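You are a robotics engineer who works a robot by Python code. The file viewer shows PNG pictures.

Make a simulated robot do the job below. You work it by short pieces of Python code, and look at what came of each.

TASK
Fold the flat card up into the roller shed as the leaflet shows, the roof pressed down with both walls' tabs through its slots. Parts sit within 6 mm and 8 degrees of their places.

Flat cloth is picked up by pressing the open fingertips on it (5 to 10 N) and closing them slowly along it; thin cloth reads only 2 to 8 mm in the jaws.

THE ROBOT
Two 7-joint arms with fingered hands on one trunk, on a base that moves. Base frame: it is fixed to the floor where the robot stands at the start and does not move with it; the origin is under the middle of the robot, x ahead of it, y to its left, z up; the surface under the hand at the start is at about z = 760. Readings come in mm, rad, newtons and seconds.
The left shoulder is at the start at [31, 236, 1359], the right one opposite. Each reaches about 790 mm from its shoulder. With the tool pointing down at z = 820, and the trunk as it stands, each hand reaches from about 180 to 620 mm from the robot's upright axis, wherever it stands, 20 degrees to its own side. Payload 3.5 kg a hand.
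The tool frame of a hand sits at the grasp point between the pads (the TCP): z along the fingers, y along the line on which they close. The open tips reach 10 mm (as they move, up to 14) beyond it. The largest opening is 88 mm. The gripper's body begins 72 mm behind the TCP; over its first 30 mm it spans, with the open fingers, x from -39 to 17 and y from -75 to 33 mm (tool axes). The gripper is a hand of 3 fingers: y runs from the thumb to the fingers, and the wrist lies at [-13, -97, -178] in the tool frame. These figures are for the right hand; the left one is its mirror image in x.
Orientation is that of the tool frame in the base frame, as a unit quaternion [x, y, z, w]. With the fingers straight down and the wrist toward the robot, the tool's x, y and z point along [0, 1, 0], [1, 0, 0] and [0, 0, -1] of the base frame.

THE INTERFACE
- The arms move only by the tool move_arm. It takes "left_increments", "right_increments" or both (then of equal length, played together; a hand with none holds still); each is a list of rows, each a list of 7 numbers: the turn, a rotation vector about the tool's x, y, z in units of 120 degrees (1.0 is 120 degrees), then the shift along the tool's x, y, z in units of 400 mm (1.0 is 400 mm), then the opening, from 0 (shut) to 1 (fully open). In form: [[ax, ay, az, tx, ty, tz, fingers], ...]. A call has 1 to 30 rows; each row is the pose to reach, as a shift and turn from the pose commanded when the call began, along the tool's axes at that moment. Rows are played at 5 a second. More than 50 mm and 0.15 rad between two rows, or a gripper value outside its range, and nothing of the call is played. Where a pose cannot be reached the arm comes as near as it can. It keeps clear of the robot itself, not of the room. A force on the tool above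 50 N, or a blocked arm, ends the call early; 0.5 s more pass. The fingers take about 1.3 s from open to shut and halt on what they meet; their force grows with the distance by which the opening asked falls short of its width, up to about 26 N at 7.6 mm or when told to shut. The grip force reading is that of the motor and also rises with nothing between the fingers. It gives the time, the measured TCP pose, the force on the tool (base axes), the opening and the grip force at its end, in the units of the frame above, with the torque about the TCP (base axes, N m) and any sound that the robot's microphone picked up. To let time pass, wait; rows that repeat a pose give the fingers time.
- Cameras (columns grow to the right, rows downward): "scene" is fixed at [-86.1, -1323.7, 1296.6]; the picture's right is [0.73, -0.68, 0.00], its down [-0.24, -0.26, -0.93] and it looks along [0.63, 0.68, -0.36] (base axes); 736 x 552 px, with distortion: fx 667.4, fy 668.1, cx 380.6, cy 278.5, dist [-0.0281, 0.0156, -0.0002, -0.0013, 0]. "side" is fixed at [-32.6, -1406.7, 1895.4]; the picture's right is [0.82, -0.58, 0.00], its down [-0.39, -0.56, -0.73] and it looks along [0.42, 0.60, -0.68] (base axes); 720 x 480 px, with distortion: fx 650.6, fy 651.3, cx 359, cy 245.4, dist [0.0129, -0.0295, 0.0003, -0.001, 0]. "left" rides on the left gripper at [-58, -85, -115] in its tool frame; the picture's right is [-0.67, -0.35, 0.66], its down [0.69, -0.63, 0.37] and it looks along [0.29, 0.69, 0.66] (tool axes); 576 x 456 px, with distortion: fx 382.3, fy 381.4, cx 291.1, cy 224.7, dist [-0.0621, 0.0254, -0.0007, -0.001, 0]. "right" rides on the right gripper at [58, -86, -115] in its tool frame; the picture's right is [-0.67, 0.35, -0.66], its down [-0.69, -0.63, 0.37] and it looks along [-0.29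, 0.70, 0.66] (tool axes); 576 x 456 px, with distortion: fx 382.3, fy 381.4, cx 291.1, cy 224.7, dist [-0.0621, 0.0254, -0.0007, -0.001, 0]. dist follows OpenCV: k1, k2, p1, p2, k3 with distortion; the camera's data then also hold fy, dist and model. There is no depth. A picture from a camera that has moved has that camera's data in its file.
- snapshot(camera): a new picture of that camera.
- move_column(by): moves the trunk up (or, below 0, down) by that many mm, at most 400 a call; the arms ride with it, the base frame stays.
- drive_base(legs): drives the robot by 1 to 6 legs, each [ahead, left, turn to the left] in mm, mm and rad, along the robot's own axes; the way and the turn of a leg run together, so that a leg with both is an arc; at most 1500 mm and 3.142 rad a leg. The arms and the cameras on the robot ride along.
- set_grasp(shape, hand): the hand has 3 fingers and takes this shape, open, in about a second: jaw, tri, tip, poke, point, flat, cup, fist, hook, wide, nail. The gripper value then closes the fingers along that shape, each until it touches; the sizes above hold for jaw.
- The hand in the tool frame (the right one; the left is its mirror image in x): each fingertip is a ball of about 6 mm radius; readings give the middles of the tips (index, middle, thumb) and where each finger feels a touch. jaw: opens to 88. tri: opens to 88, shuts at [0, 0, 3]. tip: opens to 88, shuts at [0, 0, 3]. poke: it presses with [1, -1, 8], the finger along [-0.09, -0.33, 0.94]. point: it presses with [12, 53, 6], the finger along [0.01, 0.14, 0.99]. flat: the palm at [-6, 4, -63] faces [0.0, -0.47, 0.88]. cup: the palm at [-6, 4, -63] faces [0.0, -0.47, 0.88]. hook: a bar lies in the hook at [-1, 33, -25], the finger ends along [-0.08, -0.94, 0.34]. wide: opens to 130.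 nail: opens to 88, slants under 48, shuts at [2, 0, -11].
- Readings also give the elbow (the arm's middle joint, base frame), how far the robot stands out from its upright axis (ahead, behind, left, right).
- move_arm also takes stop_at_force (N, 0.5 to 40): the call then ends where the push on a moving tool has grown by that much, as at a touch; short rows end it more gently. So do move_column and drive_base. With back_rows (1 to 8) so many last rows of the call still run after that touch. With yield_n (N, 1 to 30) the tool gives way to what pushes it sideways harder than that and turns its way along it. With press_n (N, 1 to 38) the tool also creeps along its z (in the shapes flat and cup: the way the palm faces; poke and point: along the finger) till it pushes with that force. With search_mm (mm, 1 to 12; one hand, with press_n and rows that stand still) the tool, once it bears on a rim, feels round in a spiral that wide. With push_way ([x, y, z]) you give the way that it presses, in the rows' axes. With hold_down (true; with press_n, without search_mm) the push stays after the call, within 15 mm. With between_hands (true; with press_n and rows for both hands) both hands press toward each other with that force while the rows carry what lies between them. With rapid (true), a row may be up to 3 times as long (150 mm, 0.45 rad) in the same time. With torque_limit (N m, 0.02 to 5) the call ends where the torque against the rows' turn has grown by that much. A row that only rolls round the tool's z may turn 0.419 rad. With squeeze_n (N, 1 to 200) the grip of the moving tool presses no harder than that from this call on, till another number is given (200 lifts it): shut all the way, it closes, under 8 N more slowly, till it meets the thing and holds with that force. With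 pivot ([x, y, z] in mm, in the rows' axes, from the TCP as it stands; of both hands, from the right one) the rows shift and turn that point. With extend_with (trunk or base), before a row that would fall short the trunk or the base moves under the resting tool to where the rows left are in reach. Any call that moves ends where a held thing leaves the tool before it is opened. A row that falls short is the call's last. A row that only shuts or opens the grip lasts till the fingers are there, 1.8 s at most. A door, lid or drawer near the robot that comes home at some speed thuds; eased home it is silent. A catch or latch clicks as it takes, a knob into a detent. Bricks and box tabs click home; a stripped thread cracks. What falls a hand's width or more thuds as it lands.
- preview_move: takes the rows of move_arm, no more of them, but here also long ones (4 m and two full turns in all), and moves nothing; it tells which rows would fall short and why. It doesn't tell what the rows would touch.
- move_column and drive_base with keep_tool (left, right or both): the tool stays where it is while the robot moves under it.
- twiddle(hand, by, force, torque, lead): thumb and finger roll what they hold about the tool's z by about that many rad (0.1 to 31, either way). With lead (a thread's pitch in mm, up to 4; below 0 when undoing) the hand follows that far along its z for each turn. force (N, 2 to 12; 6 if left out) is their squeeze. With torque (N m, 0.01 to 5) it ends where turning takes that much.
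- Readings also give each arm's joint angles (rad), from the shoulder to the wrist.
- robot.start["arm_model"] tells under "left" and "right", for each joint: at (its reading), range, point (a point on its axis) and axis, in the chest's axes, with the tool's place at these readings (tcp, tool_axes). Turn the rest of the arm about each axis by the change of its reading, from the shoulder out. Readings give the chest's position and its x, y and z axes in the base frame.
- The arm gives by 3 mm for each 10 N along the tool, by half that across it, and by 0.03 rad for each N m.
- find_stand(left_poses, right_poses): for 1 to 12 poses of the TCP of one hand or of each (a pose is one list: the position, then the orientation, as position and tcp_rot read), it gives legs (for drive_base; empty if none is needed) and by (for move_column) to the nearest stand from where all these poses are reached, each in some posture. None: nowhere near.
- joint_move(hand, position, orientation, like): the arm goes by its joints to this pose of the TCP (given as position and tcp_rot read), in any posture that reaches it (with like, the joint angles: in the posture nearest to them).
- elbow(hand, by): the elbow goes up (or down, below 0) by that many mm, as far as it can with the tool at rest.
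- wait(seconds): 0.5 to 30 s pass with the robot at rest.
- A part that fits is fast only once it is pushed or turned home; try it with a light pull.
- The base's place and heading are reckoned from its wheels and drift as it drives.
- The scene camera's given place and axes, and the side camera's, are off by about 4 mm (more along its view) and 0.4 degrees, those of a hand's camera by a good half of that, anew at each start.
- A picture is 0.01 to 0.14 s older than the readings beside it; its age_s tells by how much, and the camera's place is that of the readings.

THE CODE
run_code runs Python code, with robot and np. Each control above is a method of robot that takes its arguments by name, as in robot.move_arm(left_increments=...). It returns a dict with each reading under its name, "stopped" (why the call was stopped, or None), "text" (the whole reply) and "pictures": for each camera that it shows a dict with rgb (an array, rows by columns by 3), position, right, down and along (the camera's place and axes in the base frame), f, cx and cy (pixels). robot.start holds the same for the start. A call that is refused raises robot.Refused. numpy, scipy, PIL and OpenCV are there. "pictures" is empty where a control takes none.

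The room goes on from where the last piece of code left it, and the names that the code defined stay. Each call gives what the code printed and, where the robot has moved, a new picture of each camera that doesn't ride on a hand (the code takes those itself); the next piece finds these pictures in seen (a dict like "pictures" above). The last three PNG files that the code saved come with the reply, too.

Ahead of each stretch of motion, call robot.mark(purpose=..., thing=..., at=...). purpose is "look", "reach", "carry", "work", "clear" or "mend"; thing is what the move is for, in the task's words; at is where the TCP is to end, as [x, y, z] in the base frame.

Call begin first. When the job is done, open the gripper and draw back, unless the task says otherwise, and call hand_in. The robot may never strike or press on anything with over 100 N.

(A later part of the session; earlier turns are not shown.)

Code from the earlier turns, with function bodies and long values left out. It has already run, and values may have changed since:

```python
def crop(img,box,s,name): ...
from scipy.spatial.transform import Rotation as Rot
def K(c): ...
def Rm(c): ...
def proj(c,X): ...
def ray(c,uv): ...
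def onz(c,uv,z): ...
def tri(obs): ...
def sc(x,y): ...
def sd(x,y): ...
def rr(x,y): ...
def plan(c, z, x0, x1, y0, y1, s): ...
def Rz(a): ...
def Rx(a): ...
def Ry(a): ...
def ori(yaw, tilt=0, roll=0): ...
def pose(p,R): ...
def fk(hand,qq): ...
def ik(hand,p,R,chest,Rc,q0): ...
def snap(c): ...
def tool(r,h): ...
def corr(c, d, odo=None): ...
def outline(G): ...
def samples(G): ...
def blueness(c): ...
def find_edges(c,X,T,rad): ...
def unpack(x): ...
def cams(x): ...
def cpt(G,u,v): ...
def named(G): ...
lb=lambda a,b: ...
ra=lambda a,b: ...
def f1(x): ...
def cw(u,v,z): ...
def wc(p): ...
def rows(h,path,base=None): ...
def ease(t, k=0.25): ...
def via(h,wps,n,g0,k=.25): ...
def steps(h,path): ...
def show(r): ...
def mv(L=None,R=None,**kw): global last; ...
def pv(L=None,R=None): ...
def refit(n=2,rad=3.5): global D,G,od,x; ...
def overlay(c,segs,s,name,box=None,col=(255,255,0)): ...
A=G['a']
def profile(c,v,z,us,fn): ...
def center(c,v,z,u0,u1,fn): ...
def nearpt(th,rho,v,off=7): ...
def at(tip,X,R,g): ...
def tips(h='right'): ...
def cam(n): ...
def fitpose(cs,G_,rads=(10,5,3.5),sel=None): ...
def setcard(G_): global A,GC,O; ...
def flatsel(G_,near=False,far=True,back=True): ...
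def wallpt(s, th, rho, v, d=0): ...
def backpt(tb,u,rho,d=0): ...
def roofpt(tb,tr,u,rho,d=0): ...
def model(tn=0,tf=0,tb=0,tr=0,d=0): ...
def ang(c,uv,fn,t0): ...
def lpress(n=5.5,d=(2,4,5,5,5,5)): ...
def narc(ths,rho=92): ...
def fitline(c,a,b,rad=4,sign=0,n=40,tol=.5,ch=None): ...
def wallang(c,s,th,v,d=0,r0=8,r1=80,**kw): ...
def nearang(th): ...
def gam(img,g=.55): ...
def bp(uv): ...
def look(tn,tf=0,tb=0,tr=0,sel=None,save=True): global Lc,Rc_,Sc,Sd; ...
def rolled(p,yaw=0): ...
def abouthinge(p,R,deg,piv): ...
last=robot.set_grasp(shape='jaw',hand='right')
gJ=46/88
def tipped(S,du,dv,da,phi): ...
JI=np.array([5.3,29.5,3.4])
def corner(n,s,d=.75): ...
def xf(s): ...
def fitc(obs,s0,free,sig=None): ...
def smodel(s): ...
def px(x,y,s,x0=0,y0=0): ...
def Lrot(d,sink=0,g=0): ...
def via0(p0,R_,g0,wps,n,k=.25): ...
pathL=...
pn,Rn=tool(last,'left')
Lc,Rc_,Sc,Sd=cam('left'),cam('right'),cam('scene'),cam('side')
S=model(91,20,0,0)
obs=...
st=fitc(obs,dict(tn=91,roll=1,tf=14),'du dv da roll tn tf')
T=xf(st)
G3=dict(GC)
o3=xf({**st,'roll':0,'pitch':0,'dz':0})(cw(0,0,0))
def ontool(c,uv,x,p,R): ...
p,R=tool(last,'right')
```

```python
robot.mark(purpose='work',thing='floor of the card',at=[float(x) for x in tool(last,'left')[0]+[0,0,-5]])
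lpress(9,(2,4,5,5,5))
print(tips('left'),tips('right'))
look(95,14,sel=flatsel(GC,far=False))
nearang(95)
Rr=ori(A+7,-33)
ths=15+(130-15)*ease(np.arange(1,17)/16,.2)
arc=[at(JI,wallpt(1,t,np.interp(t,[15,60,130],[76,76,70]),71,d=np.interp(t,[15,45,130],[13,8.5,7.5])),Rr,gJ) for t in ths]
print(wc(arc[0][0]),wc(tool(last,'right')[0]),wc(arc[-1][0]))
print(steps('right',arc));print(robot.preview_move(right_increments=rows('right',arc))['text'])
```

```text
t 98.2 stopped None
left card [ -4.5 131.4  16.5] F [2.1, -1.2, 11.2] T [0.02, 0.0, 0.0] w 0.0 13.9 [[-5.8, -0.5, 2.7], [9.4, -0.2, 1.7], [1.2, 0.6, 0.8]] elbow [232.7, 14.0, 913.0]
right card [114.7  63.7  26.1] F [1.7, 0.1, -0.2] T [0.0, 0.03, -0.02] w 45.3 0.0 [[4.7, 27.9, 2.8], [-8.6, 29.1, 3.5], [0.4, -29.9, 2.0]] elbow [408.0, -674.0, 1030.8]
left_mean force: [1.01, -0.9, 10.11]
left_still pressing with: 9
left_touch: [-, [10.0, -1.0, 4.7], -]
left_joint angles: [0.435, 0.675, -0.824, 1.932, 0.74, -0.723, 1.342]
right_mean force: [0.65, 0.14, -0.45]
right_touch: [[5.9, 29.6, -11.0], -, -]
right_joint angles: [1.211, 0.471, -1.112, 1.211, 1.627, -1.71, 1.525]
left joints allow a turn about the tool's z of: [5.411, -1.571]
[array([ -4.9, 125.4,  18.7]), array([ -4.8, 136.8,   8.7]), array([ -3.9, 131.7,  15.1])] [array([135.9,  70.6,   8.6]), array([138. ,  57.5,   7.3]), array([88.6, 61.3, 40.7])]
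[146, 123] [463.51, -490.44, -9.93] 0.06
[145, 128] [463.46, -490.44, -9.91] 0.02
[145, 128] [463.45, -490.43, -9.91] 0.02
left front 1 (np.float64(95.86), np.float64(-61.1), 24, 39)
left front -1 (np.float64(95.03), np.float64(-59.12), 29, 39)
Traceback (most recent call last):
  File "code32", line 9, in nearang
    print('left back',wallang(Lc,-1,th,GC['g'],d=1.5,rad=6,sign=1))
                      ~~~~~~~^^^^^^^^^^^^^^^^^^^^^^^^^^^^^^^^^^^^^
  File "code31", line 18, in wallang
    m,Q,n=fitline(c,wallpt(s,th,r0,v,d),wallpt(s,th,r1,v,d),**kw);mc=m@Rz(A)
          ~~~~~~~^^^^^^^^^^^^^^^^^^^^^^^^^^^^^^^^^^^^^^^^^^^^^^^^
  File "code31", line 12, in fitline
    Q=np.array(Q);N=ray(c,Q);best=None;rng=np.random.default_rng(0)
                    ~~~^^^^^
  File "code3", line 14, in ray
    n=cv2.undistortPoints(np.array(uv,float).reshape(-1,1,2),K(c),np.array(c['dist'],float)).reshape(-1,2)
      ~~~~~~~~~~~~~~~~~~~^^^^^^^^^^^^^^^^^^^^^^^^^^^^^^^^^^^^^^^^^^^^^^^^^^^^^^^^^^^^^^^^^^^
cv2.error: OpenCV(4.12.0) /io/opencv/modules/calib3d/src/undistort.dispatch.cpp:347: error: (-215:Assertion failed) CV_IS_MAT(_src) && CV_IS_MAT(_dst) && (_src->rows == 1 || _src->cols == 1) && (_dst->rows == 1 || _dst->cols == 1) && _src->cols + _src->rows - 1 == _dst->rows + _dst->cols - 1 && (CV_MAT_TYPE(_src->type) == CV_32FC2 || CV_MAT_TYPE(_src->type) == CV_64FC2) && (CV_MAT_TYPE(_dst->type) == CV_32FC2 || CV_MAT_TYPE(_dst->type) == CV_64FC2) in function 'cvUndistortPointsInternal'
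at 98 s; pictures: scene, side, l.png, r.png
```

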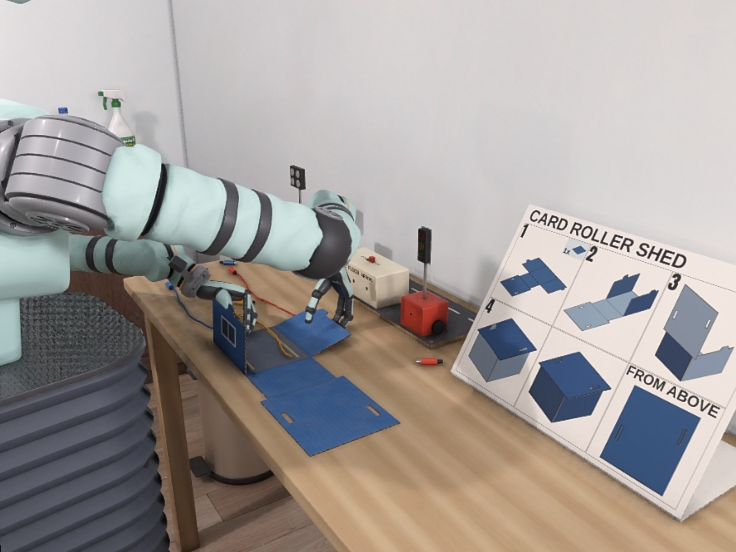

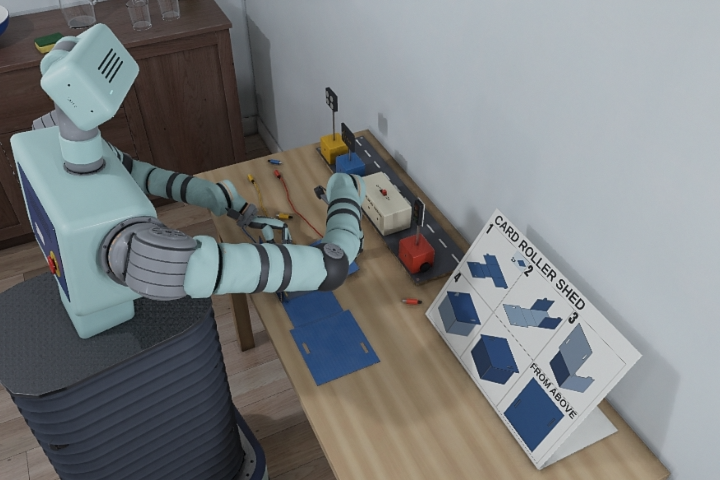

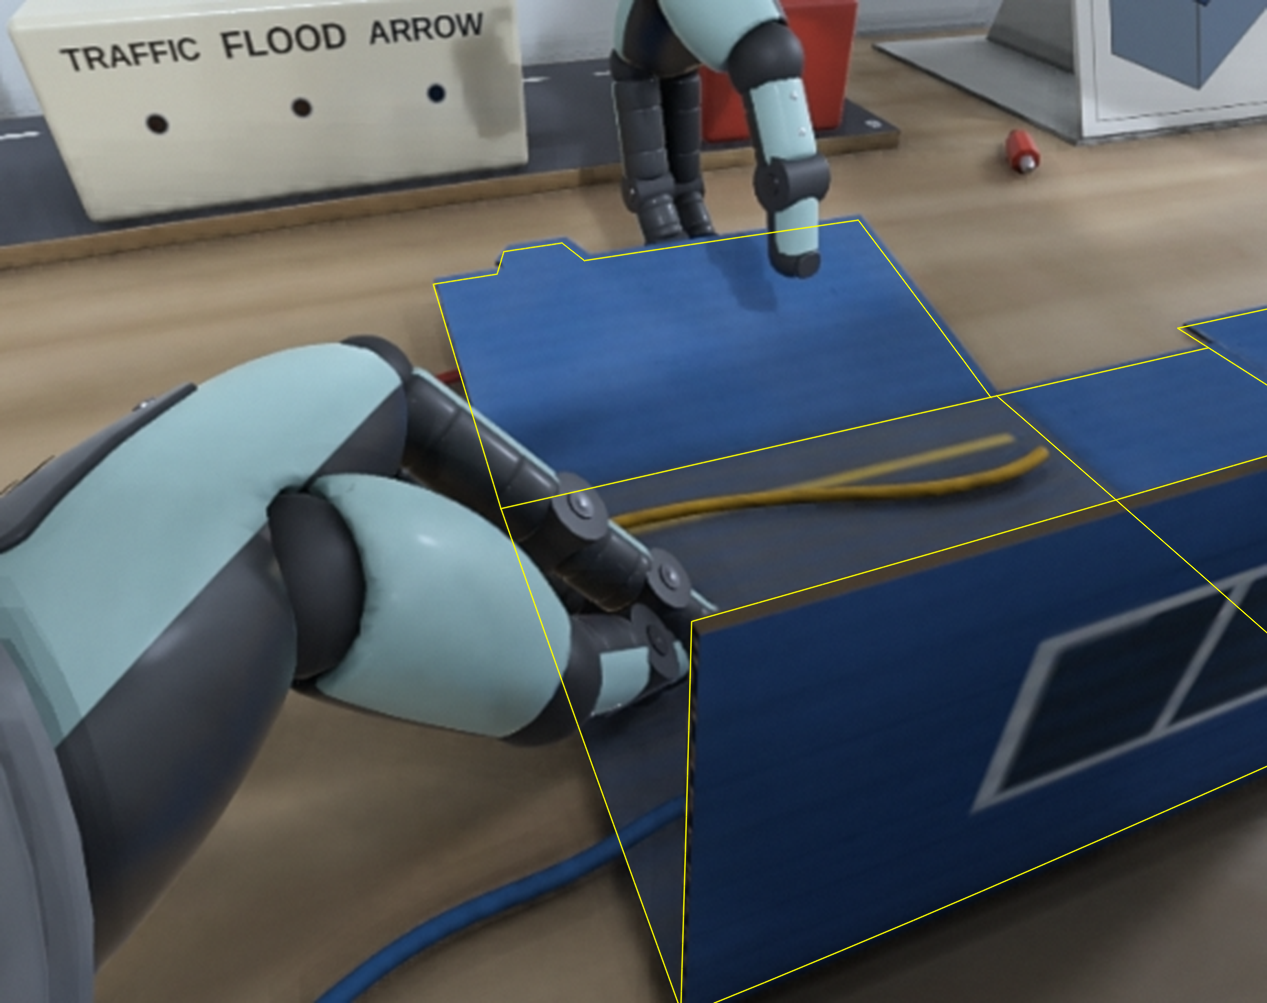

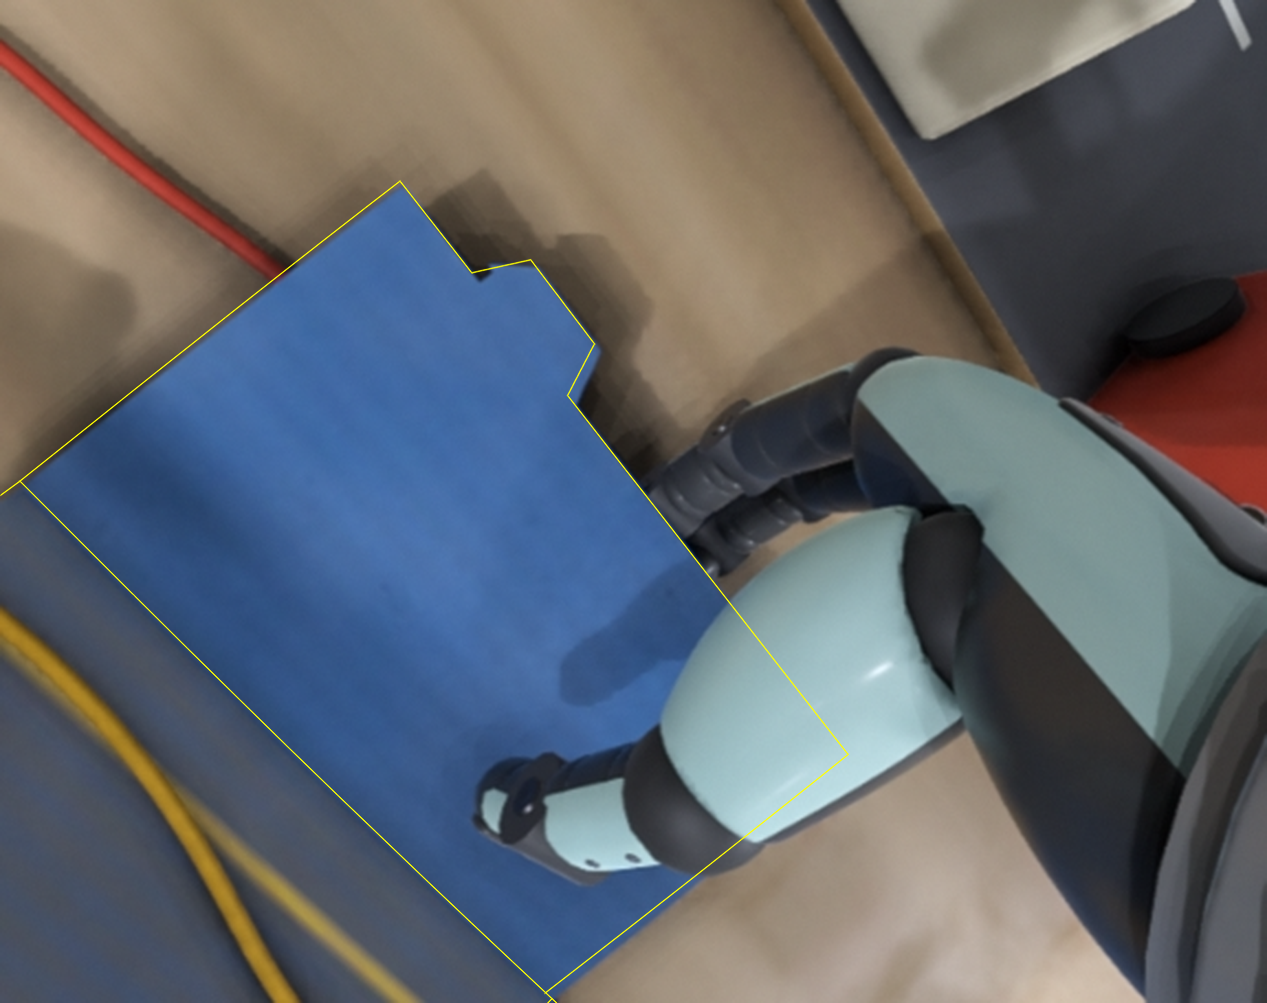

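```python
Rr=ori(A+7,-33)
ths=14+(130-14)*ease(np.arange(1,17)/16,.2)
def farpose(t,rho=None,d=None,R_=None,g=None,v=71):
    return at(JI,wallpt(1,t,np.interp(t,[14,60,130],[76,76,71]) if rho is None else rho,v,d=np.interp(t,[14,45,130],[12.5,8.5,7.5]) if d is None else d),Rr if R_ is None else R_,gJ if g is None else g)
arc=[farpose(t) for t in ths]
print(wc(arc[0][0]),wc(tool(last,'right')[0]),wc(arc[-1][0]))
print(steps('right',arc));print(robot.preview_move(right_increments=rows('right',arc))['text'])
print([(j['range']) for j in robot.start['arm_model']['right']['joints']] if 'joints' in robot.start['arm_model']['right'] else robot.start['arm_model']['right'])
```

```text
[114.3  63.   28.7] [115.4  63.4  26.1] [-2.5 63.  78.4]
[13.24, 0.018]
every row is in reach
right fingertips at the last pose, as now bent (base frame): [[493.0, -424.0, 823.0], [493.0, -438.0, 822.0], [444.0, -427.0, 855.0]]
{'at': [-0.49026, 1.89281, -0.26791, 2.01603, 0.65851, -0.27262, 1.30062], 'range': [[-1.15192, 2.96706], [-0.40143, 2.56563], [-2.56563, 2.56563], [0.03491, 2.51327], [-2.86234, 2.86234], [-2.86234, 2.86234], [-3.00197, 3.00197]], 'point': [[37.9, -170.7, 1.5], [28.5, -237.4, 3.8], [29.4, -323.1, 32.3], [52.5, -529.2, 80.0], [121.5, -536.4, 13.7], [248.2, -493.8, -127.4], [281.6, -493.9, -171.1]], 'axis': [[-0.0005, -0.9548, 0.2972], [-0.8829, 0.1399, 0.4483], [0.0099, -0.9488, 0.3156], [0.6864, 0.236, 0.6879], [0.652, 0.2193, -0.7258], [0.9669, -0.2304, 0.1098], [0.6072, -0.0013, -0.7945]], 'slides': [False, False, False, False, False, False, False], 'tcp': [346.3, -481.4, -304.6], 'tool_axes': [[-0.0005, 1.0, -0.0021], [1.0, 0.0005, 0.0068], [0.0068, -0.0021, -1.0]]}
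at 98 s; pictures: scene, side
```

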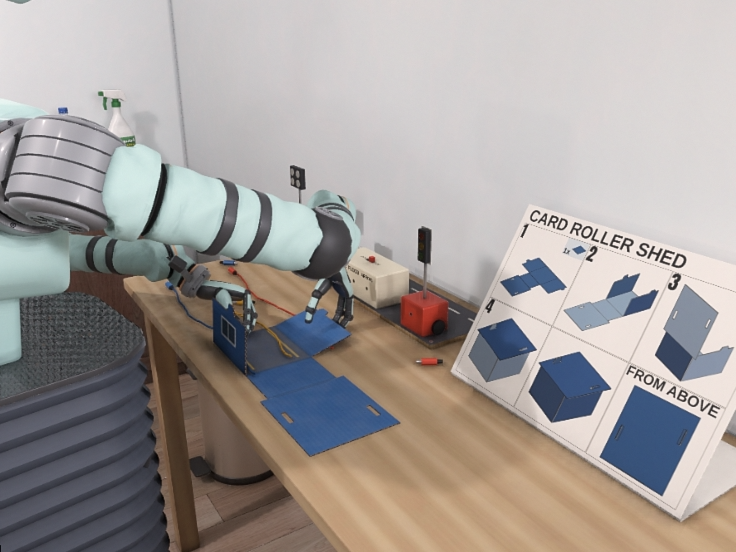

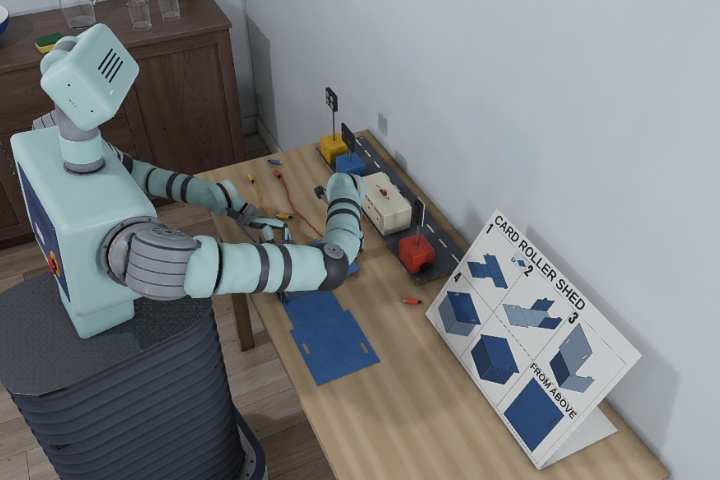

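```python
robot.mark(purpose='work',thing='far side wall',at=[float(x) for x in arc[-1][0]])
mv(R=arc+[arc[-1]]*2)
print(tips('left'),tips('right'))
look(95,130,sel=flatsel(GC,far=False))
overlay(Sc,model(95,130),5,'s.png',(190,240,430,470))
```

```text
t 102.4 stopped None
left card [ -4.3 131.1  16.3] F [-0.7, -0.5, 9.2] T [0.02, 0.04, -0.05] w 0.0 14.3 [[-2.5, -1.8, 1.9], [8.9, -0.7, 1.2], [2.4, 0.4, 0.1]] elbow [231.8, 17.2, 914.8]
right card [-2.9 62.4 80.9] F [0.1, 0.4, 0.6] T [0.0, -0.02, 0.0] w 45.0 0.1 [[4.7, 27.9, 2.8], [-8.6, 29.1, 3.5], [0.4, -29.9, 2.0]] elbow [409.0, -719.6, 1062.7]
left_mean force: [-0.62, -0.33, 9.32]
left_still pressing with: 9
left_joint angles: [0.436, 0.675, -0.826, 1.93, 0.742, -0.724, 1.344]
right_mean force: [0.35, -0.28, 0.76]
right_touch: [[8.1, 29.3, 10.1], -, -]
right_joint angles: [1.253, 0.649, -1.222, 1.822, 1.768, -1.859, 2.037]
right joints allow a turn about the tool's z of: [1.396, -2.269]
[array([ -6. , 127.9,  16.7]), array([ -5.1, 136.5,   9.2]), array([ -3.9, 132.7,  14.6])] [array([18.2, 69.7, 63.4]), array([20.4, 56.6, 62.1]), array([-28.9,  59.6,  95.6])]
[145, 122] [462.42, -489.93, -10.04] 0.05
[147, 121] [462.41, -489.91, -10.04] 0.02
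[147, 121] [462.41, -489.91, -10.04] 0.02
at 102 s; pictures: scene, side, l.png, r.png, s.png
```

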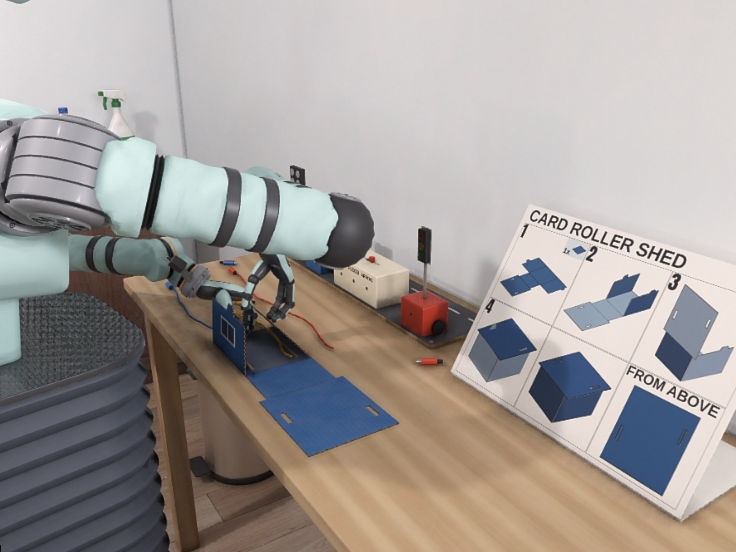

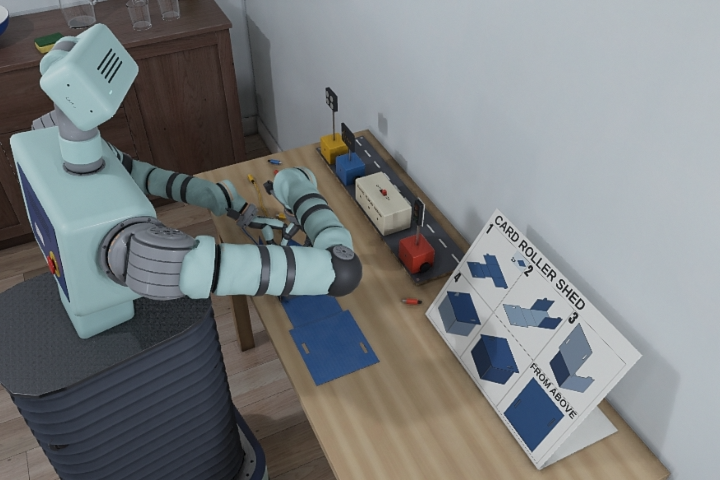

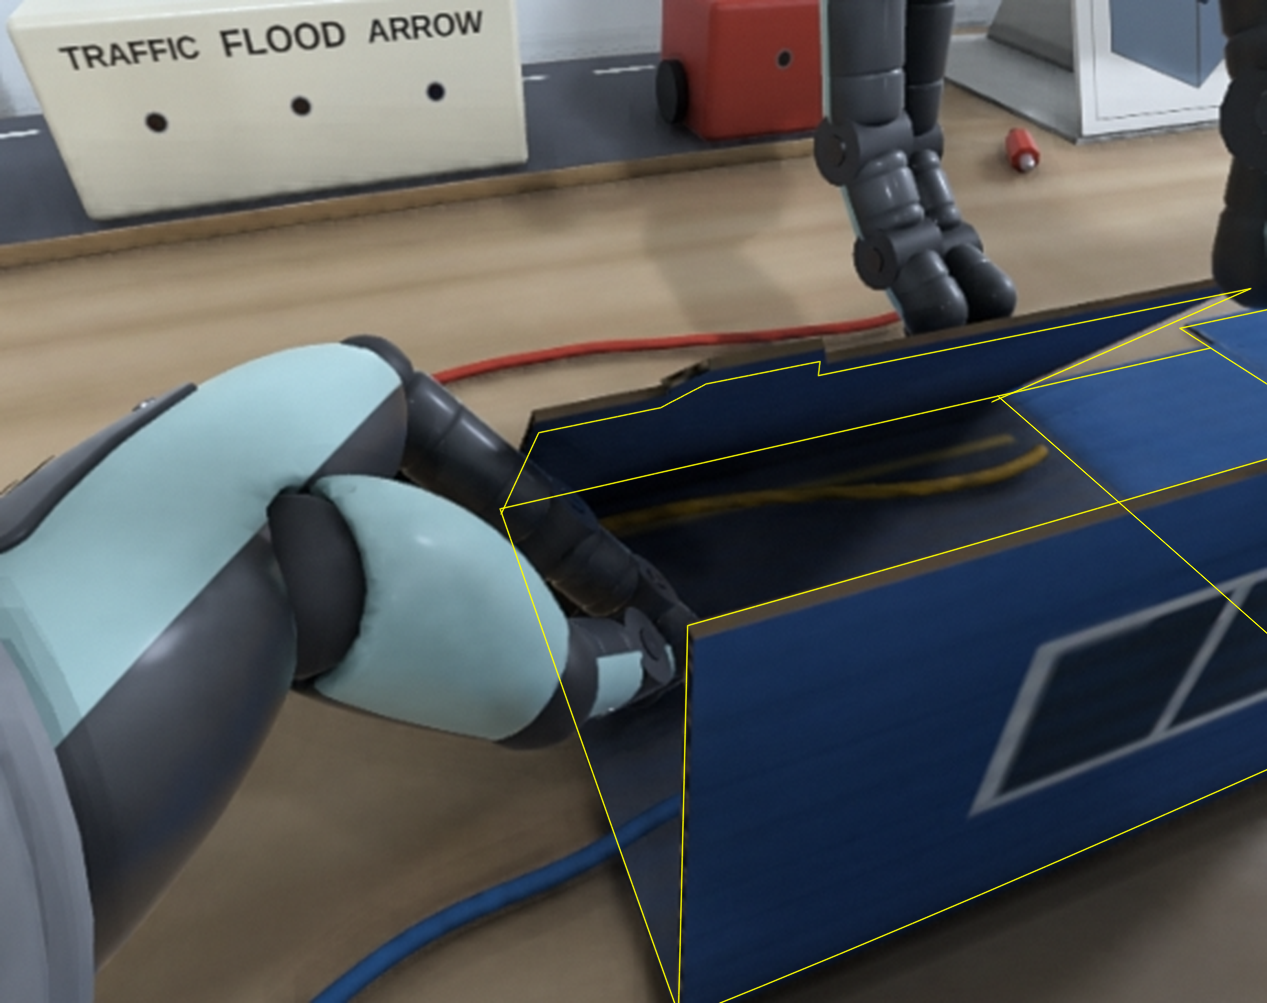

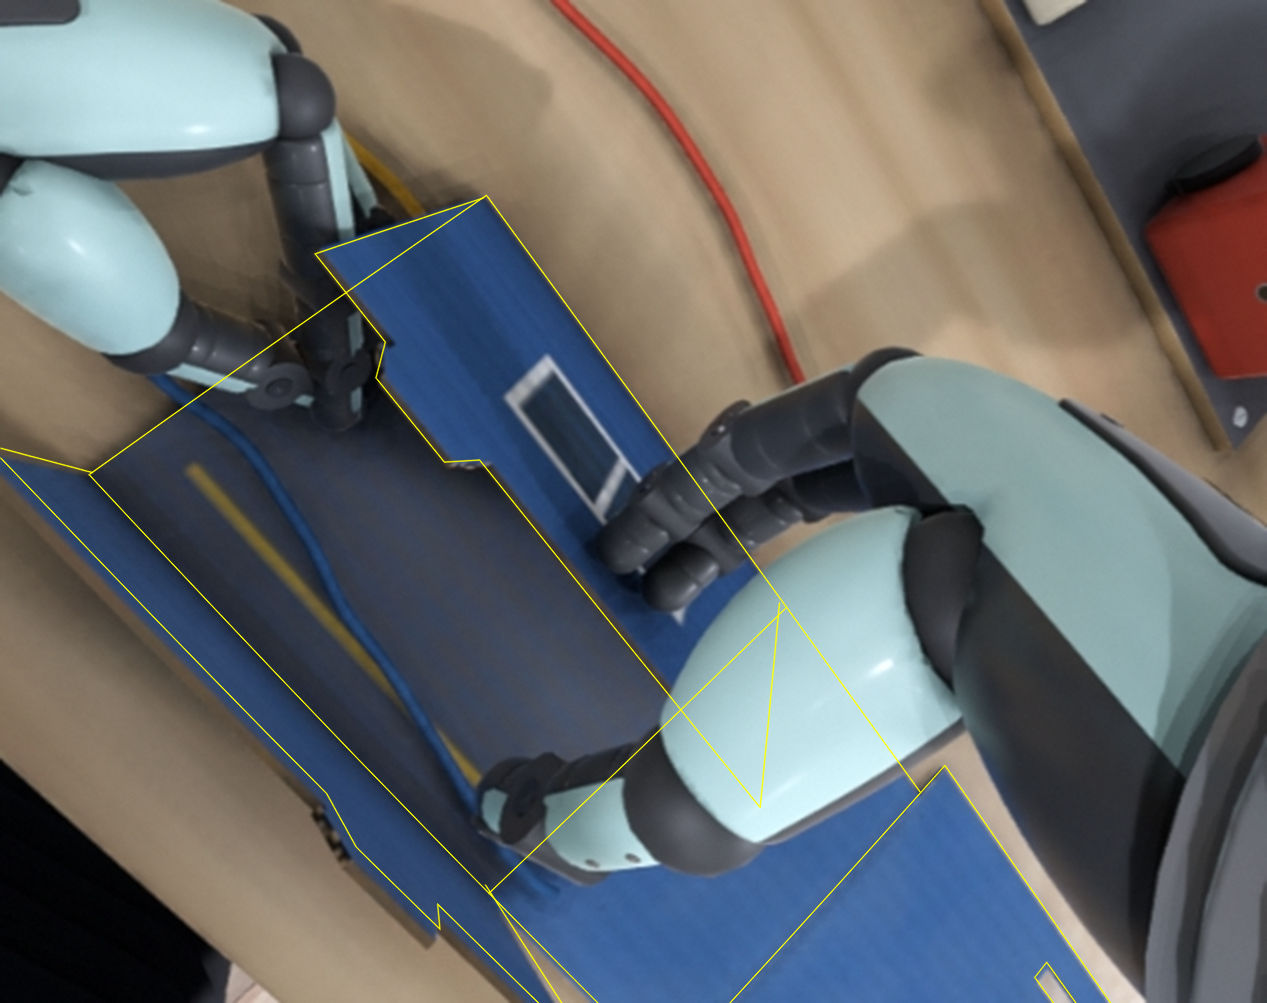

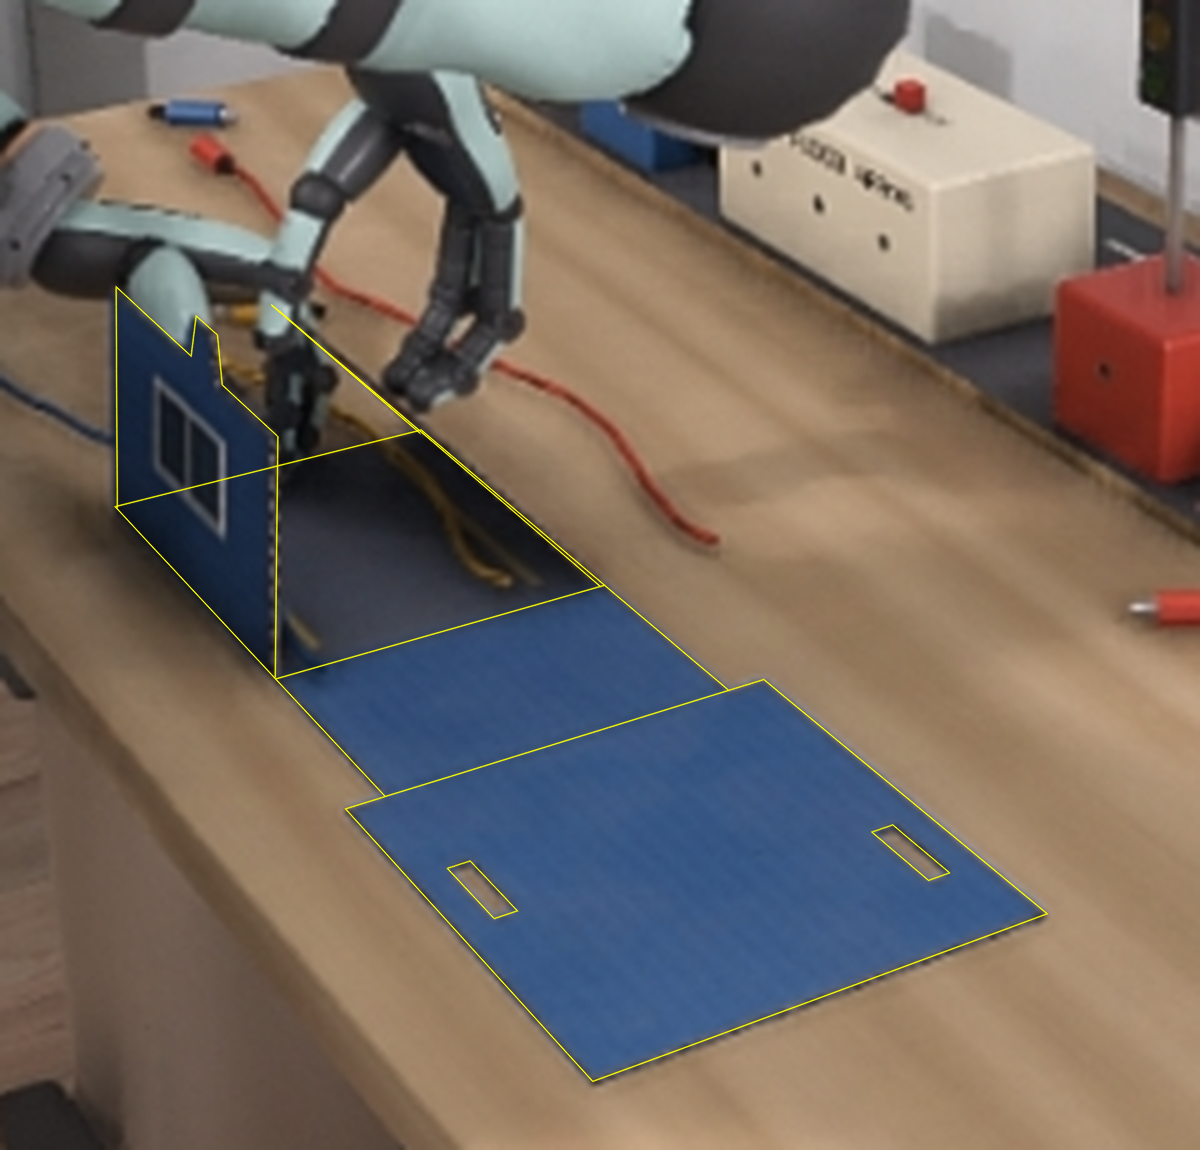

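```python
print(ang(Lc,px(534,421,2.2),lambda t:wallpt(1,t,GC['H'],GC['L'],0),130))
pn,Rn=tool(last,'right');off=pn-farpose(130)[0]
ths=130-(130-84)*ease(np.arange(1,8)/7,.25)
ret=[(pn,Rn,gJ)]*2+[(farpose(t)[0]+off*(t-84)/46,Rr,gJ) for t in ths]
robot.mark(purpose='work',thing='far side wall',at=[float(x) for x in ret[-1][0]])
mv(R=ret)
print(tips('left'),tips('right'))
look(95,91,sel=flatsel(GC,far=False))
overlay(Sc,model(95,91),5,'s.png',(190,240,430,470))
for sg in (1,-1):
    print('near',sg,wallang(Lc,-1,95,GC['L'],d=.9,rad=8,sign=sg))
    print('far',sg,wallang(Lc,1,91,GC['L'],d=.9,rad=6,sign=sg,r0=35))
```

```text
(np.float64(128.8), array([ 0.6, -0.1]))
t 104.5 stopped None
left card [ -3.5 130.7  16.3] F [-0.1, -0.9, 9.3] T [0.02, 0.03, -0.02] w 0.0 14.6 [[-2.5, -1.8, 1.9], [8.9, -0.7, 1.2], [2.4, 0.4, 0.1]] elbow [231.8, 17.2, 914.8]
right card [50.9 62.7 93. ] F [-0.8, 0.4, -0.1] T [0.01, 0.02, 0.0] w 45.5 0.0 [[5.1, 29.4, 2.0], [-8.6, 29.1, 3.5], [0.4, -29.9, 2.0]] elbow [414.0, -709.6, 1070.7]
left_still pressing with: 9
left_joint angles: [0.435, 0.675, -0.826, 1.93, 0.74, -0.724, 1.344]
right_joint angles: [1.292, 0.63, -1.175, 1.628, 1.808, -1.848, 1.861]
right joints allow a turn about the tool's z of: [1.396, -2.269]
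[array([ -5.2, 127.6,  16.7]), array([ -4.3, 136.2,   9.2]), array([ -3.1, 132.3,  14.6])] [array([73.7, 70.8, 75.3]), array([74.3, 57.1, 74.2]), array([ 24.9,  59.9, 107.6])]
[147, 130] [462.43, -489.9, -10.04] 0.02
[147, 131] [462.44, -489.9, -10.04] 0.02
[147, 131] [462.44, -489.9, -10.04] 0.02
near 1 (np.float64(94.67), np.float64(-60.2), 23, 39)
far 1 (np.float64(84.63), np.float64(48.99), 35, 40)
near -1 (np.float64(95.8), np.float64(-59.42), 24, 39)
far -1 (np.float64(86.43), np.float64(58.04), 35, 40)
at 105 s; pictures: scene, side, l.png, r.png, s.png
```

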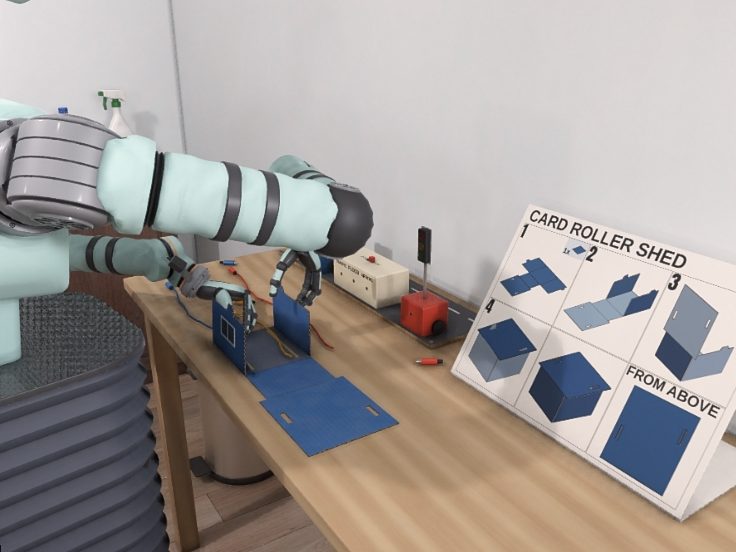

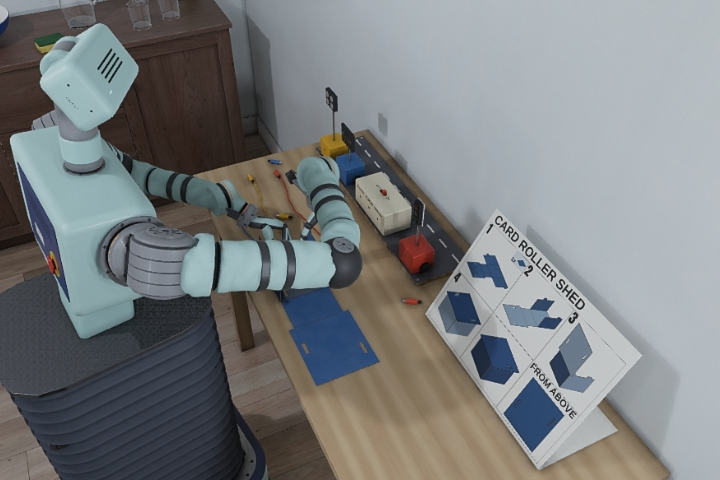

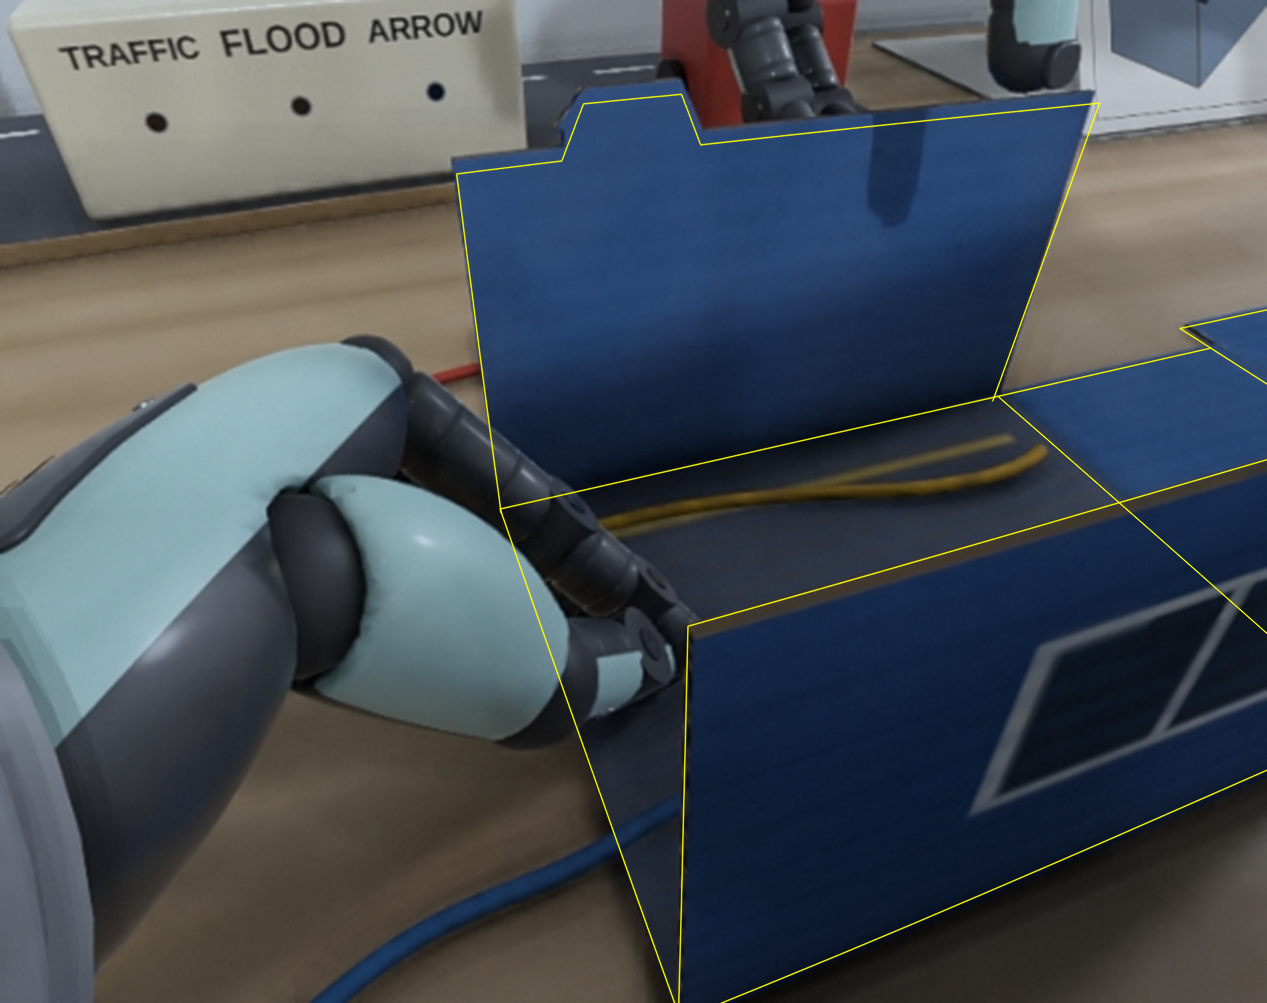

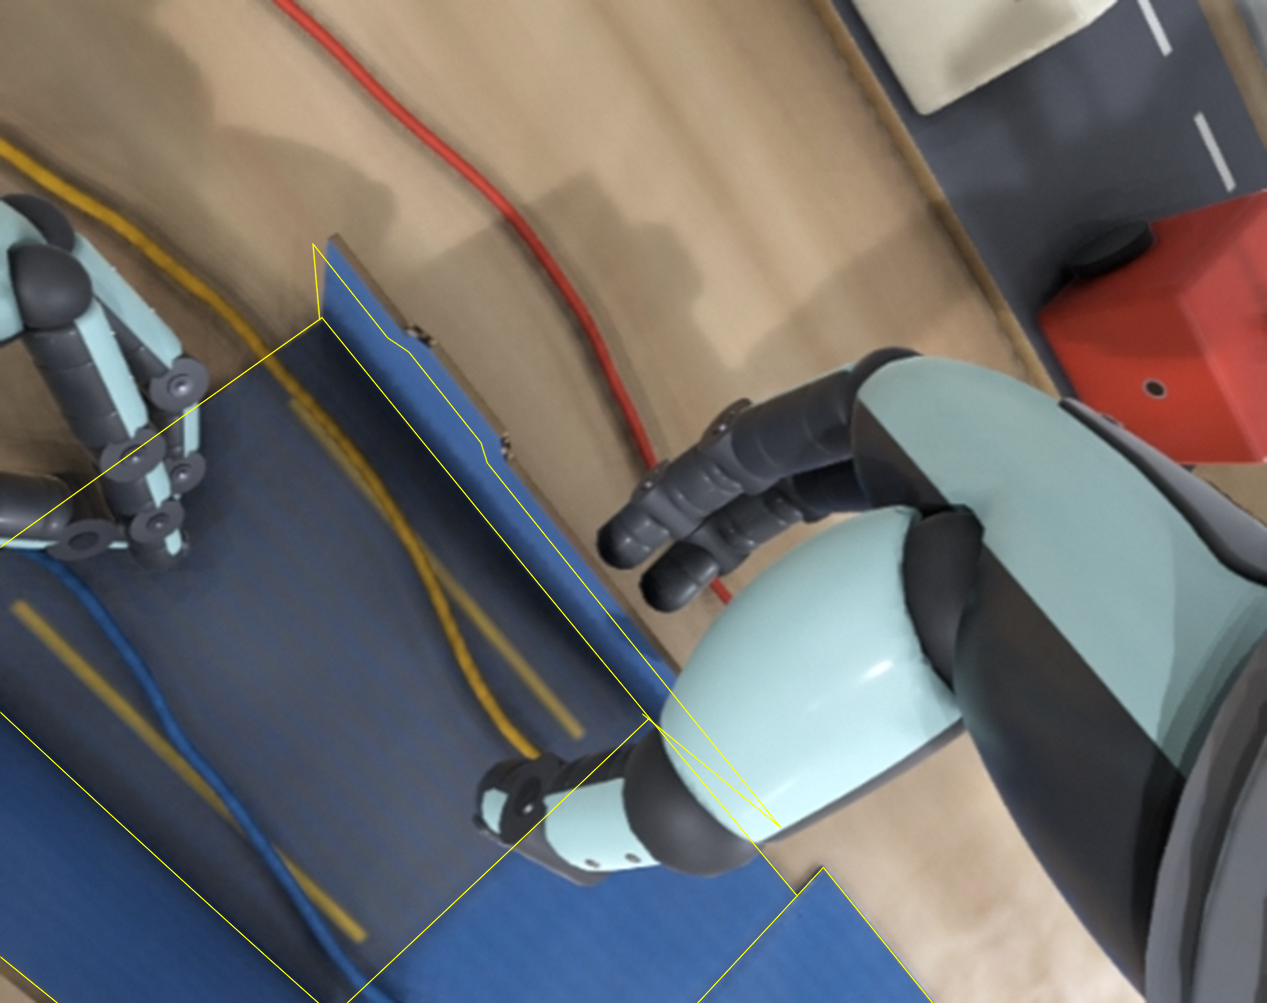

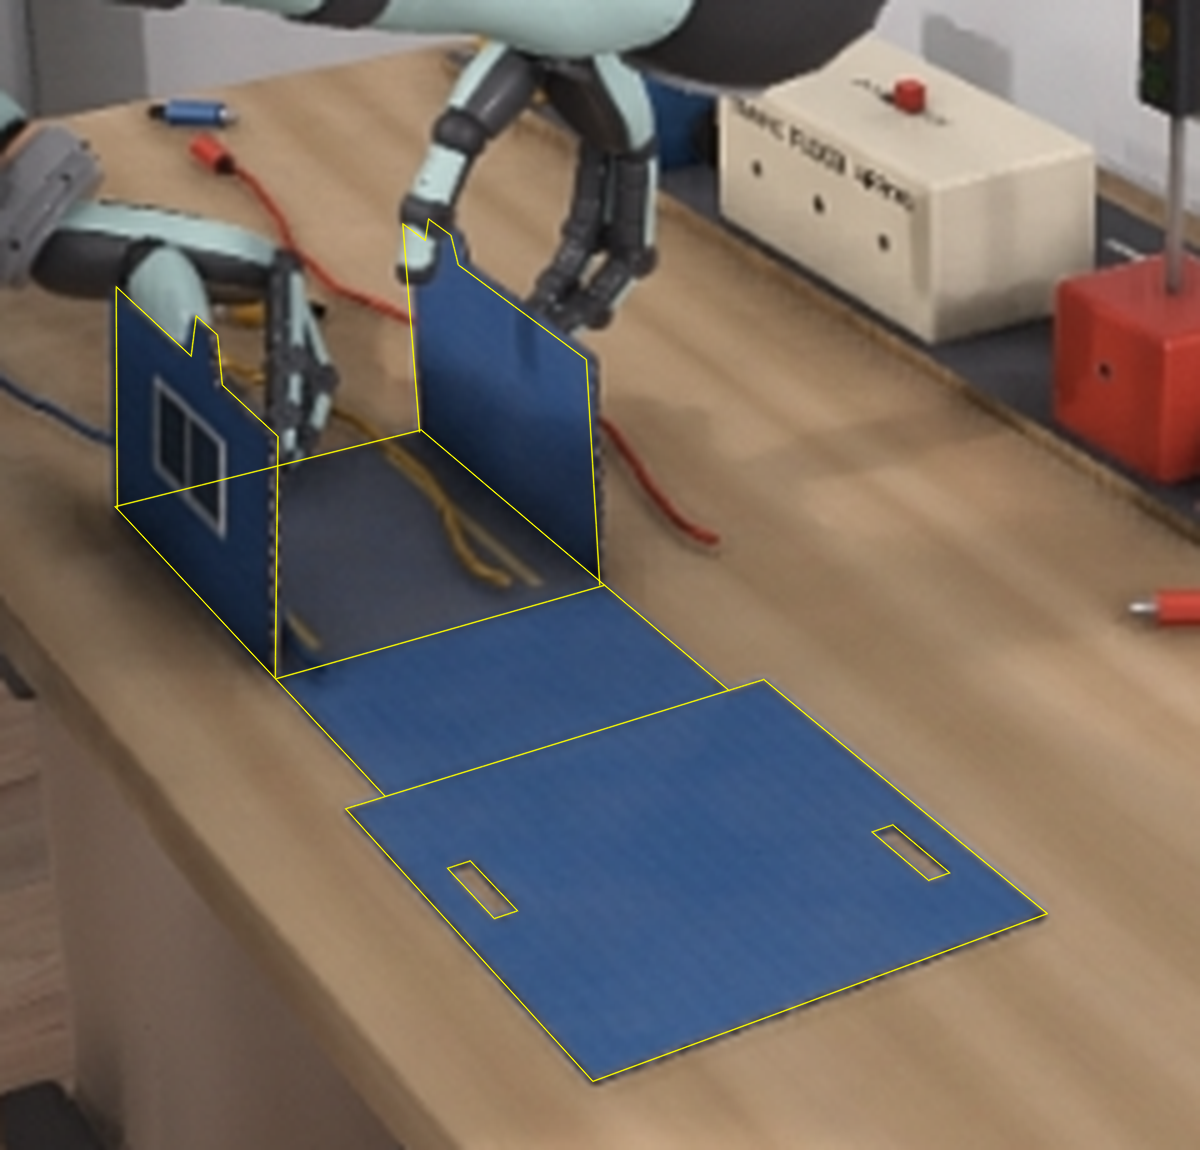

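```python
print(ang(Lc,px(451,157,2.2),lambda t:wallpt(1,t,GC['H'],GC['L'],0),90),ang(Lc,px(1089,90,2.2),lambda t:wallpt(1,t,GC['H'],GC['g'],0),90),ang(Rc_,px(332,237,2.2),lambda t:wallpt(1,t,GC['H'],GC['L'],.75),90))
p,R=tool(last,'left');c0=cw(-4.3,136.2,2.5)
Qt=Rot.from_rotvec(np.radians(-10)*Rz(A)[:,1])*Rot.from_rotvec(np.radians(-10)*Rz(A)[:,0])
lean=[]
for k in ease(np.arange(1,5)/4,.25):
    Q=Rot.from_rotvec(Qt.as_rotvec()*k).as_matrix();lean.append((c0+Q@(p-c0),Q@R,0))
print(wc(lean[-1][0]),np.round(Rz(-A)@lean[-1][1],2))
print(steps('left',lean));print(robot.preview_move(left_increments=rows('left',lean))['text'])
```

```text
(np.float64(85.4), array([-1.3,  0.8])) (np.float64(88.2), array([-1.3,  3.3])) (np.float64(89.2), array([-1.4, -2.1]))
[ -6.  133.2  17. ] [[ 0.1  1.   0.1]
 [ 0.6  0.  -0.8]
 [-0.8  0.2 -0.6]]
[1.208, 0.082]
every row is in reach
left fingertips at the last pose, as now bent (base frame): [[477.0, -360.0, 775.0], [482.0, -353.0, 766.0], [481.0, -355.0, 772.0]]
at 105 s; pictures: scene, side
```

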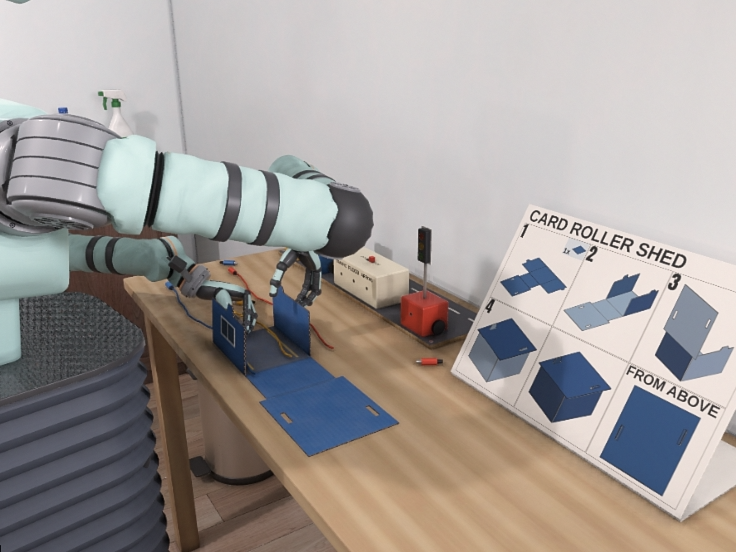

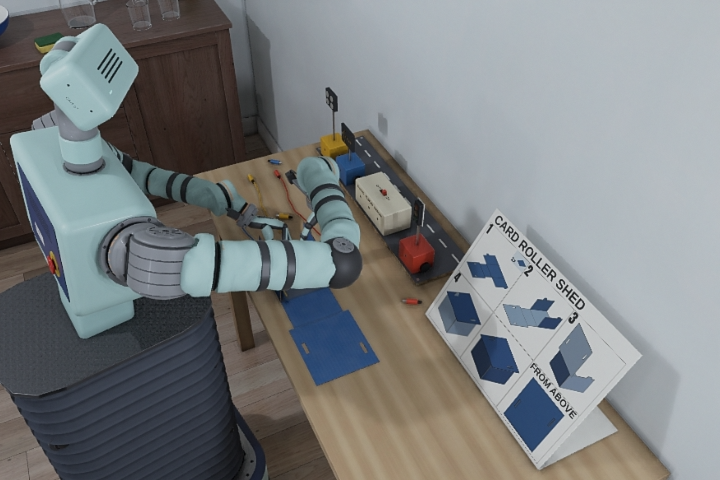

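```python
robot.mark(purpose='work',thing='floor of the card',at=[float(x) for x in lean[-1][0]])
mv(L=lean,press_n=9,hold_down=True,push_way=(R.T@[0,0,-1.]).tolist())
print(tips('left'))
look(95,89,sel=flatsel(GC,far=False),save=False)
pn,Rn=tool(last,'right')
JL=np.array([4.7,27.9,2.8])
def fp(t,rho=74.3,d=8.25): return at(JL,wallpt(1,t,rho,70,d),Rn,gJ)
off=pn-fp(84)[0];print(off)
ths=84+(132.3-84)*ease(np.arange(1,8)/7,.25)
arc=[(fp(t)[0]+off*(132.3-t)/48.3,Rn,gJ) for t in ths]
robot.mark(purpose='work',thing='far side wall',at=[float(x) for x in arc[-1][0]])
mv(R=arc+[arc[-1]]*2)
print(tips('left'),tips('right'))
look(95,132,sel=flatsel(GC,far=False))
```

```text
t 105.7 stopped None
left card [ -6.7 134.4  16.7] F [0.0, 1.6, 5.9] T [0.02, -0.01, 0.0] w 0.0 13.8 [[-2.5, -1.8, 1.9], [8.4, 1.2, 1.9], [2.4, 0.4, 0.1]] elbow [210.0, 26.1, 911.3]
right card [50.9 62.9 92.8] F [0.3, 0.0, 0.3] T [0.01, 0.0, -0.03] w 45.5 0.0 [[5.1, 29.4, 2.0], [-8.6, 29.1, 3.5], [0.4, -29.9, 2.0]] elbow [414.0, -709.6, 1070.7]
left_still pressing with: 9
left_joint angles: [0.37, 0.709, -0.859, 1.852, 0.67, -0.265, 1.126]
right_joint angles: [1.292, 0.632, -1.175, 1.632, 1.806, -1.848, 1.862]
left joints allow a turn about the tool's z of: [5.061, -1.745]
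[array([ -8.6, 131.4,  17.4]), array([ -4.2, 137.7,   9.1]), array([ -6. , 135.7,  14.8])]
[147, 129] [462.86, -490.01, -10.02] 0.03
[146, 128] [462.82, -489.99, -10.01] 0.02
[146, 128] [462.8, -489.98, -10.0] 0.02
[-3.5  0.9  1.4]
t 107.5 stopped None
left card [ -6.8 134.3  16.6] F [-0.5, 1.1, 9.7] T [0.01, -0.01, 0.0] w 0.0 14.1 [[-2.5, -1.8, 1.9], [8.5, 1.0, 0.9], [2.4, 0.4, 0.1]] elbow [210.0, 26.1, 911.3]
right card [-4.6 61.8 80.2] F [0.5, -0.1, -0.4] T [0.0, -0.04, 0.02] w 46.5 0.2 [[4.9, 29.1, 3.9], [-8.6, 29.1, 3.5], [0.4, -29.9, 2.0]] elbow [406.5, -717.4, 1059.8]
left_mean force: [-0.72, 0.72, 9.96]
left_still pressing with: 9
left_joint angles: [0.372, 0.71, -0.859, 1.848, 0.67, -0.262, 1.126]
right_mean force: [0.27, 0.2, 0.59]
right_touch: [[8.3, 31.2, 10.2], -, -]
right_joint angles: [1.248, 0.649, -1.225, 1.833, 1.756, -1.859, 2.04]
right joints allow a turn about the tool's z of: [1.396, -2.269]
[array([ -8.7, 131.3,  17.3]), array([ -4.7, 138.5,   9.4]), array([ -6.1, 135.6,  14.7])] [array([16.9, 69.6, 61.2]), array([18.9, 56.3, 61.5]), array([-30.7,  58.8,  94.7])]
[146, 125] [462.81, -490.07, -10.01] 0.02
[146, 125] [462.81, -490.09, -10.01] 0.02
[146, 125] [462.82, -490.1, -10.02] 0.02
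at 108 s; pictures: scene, side, l.png, r.png
```

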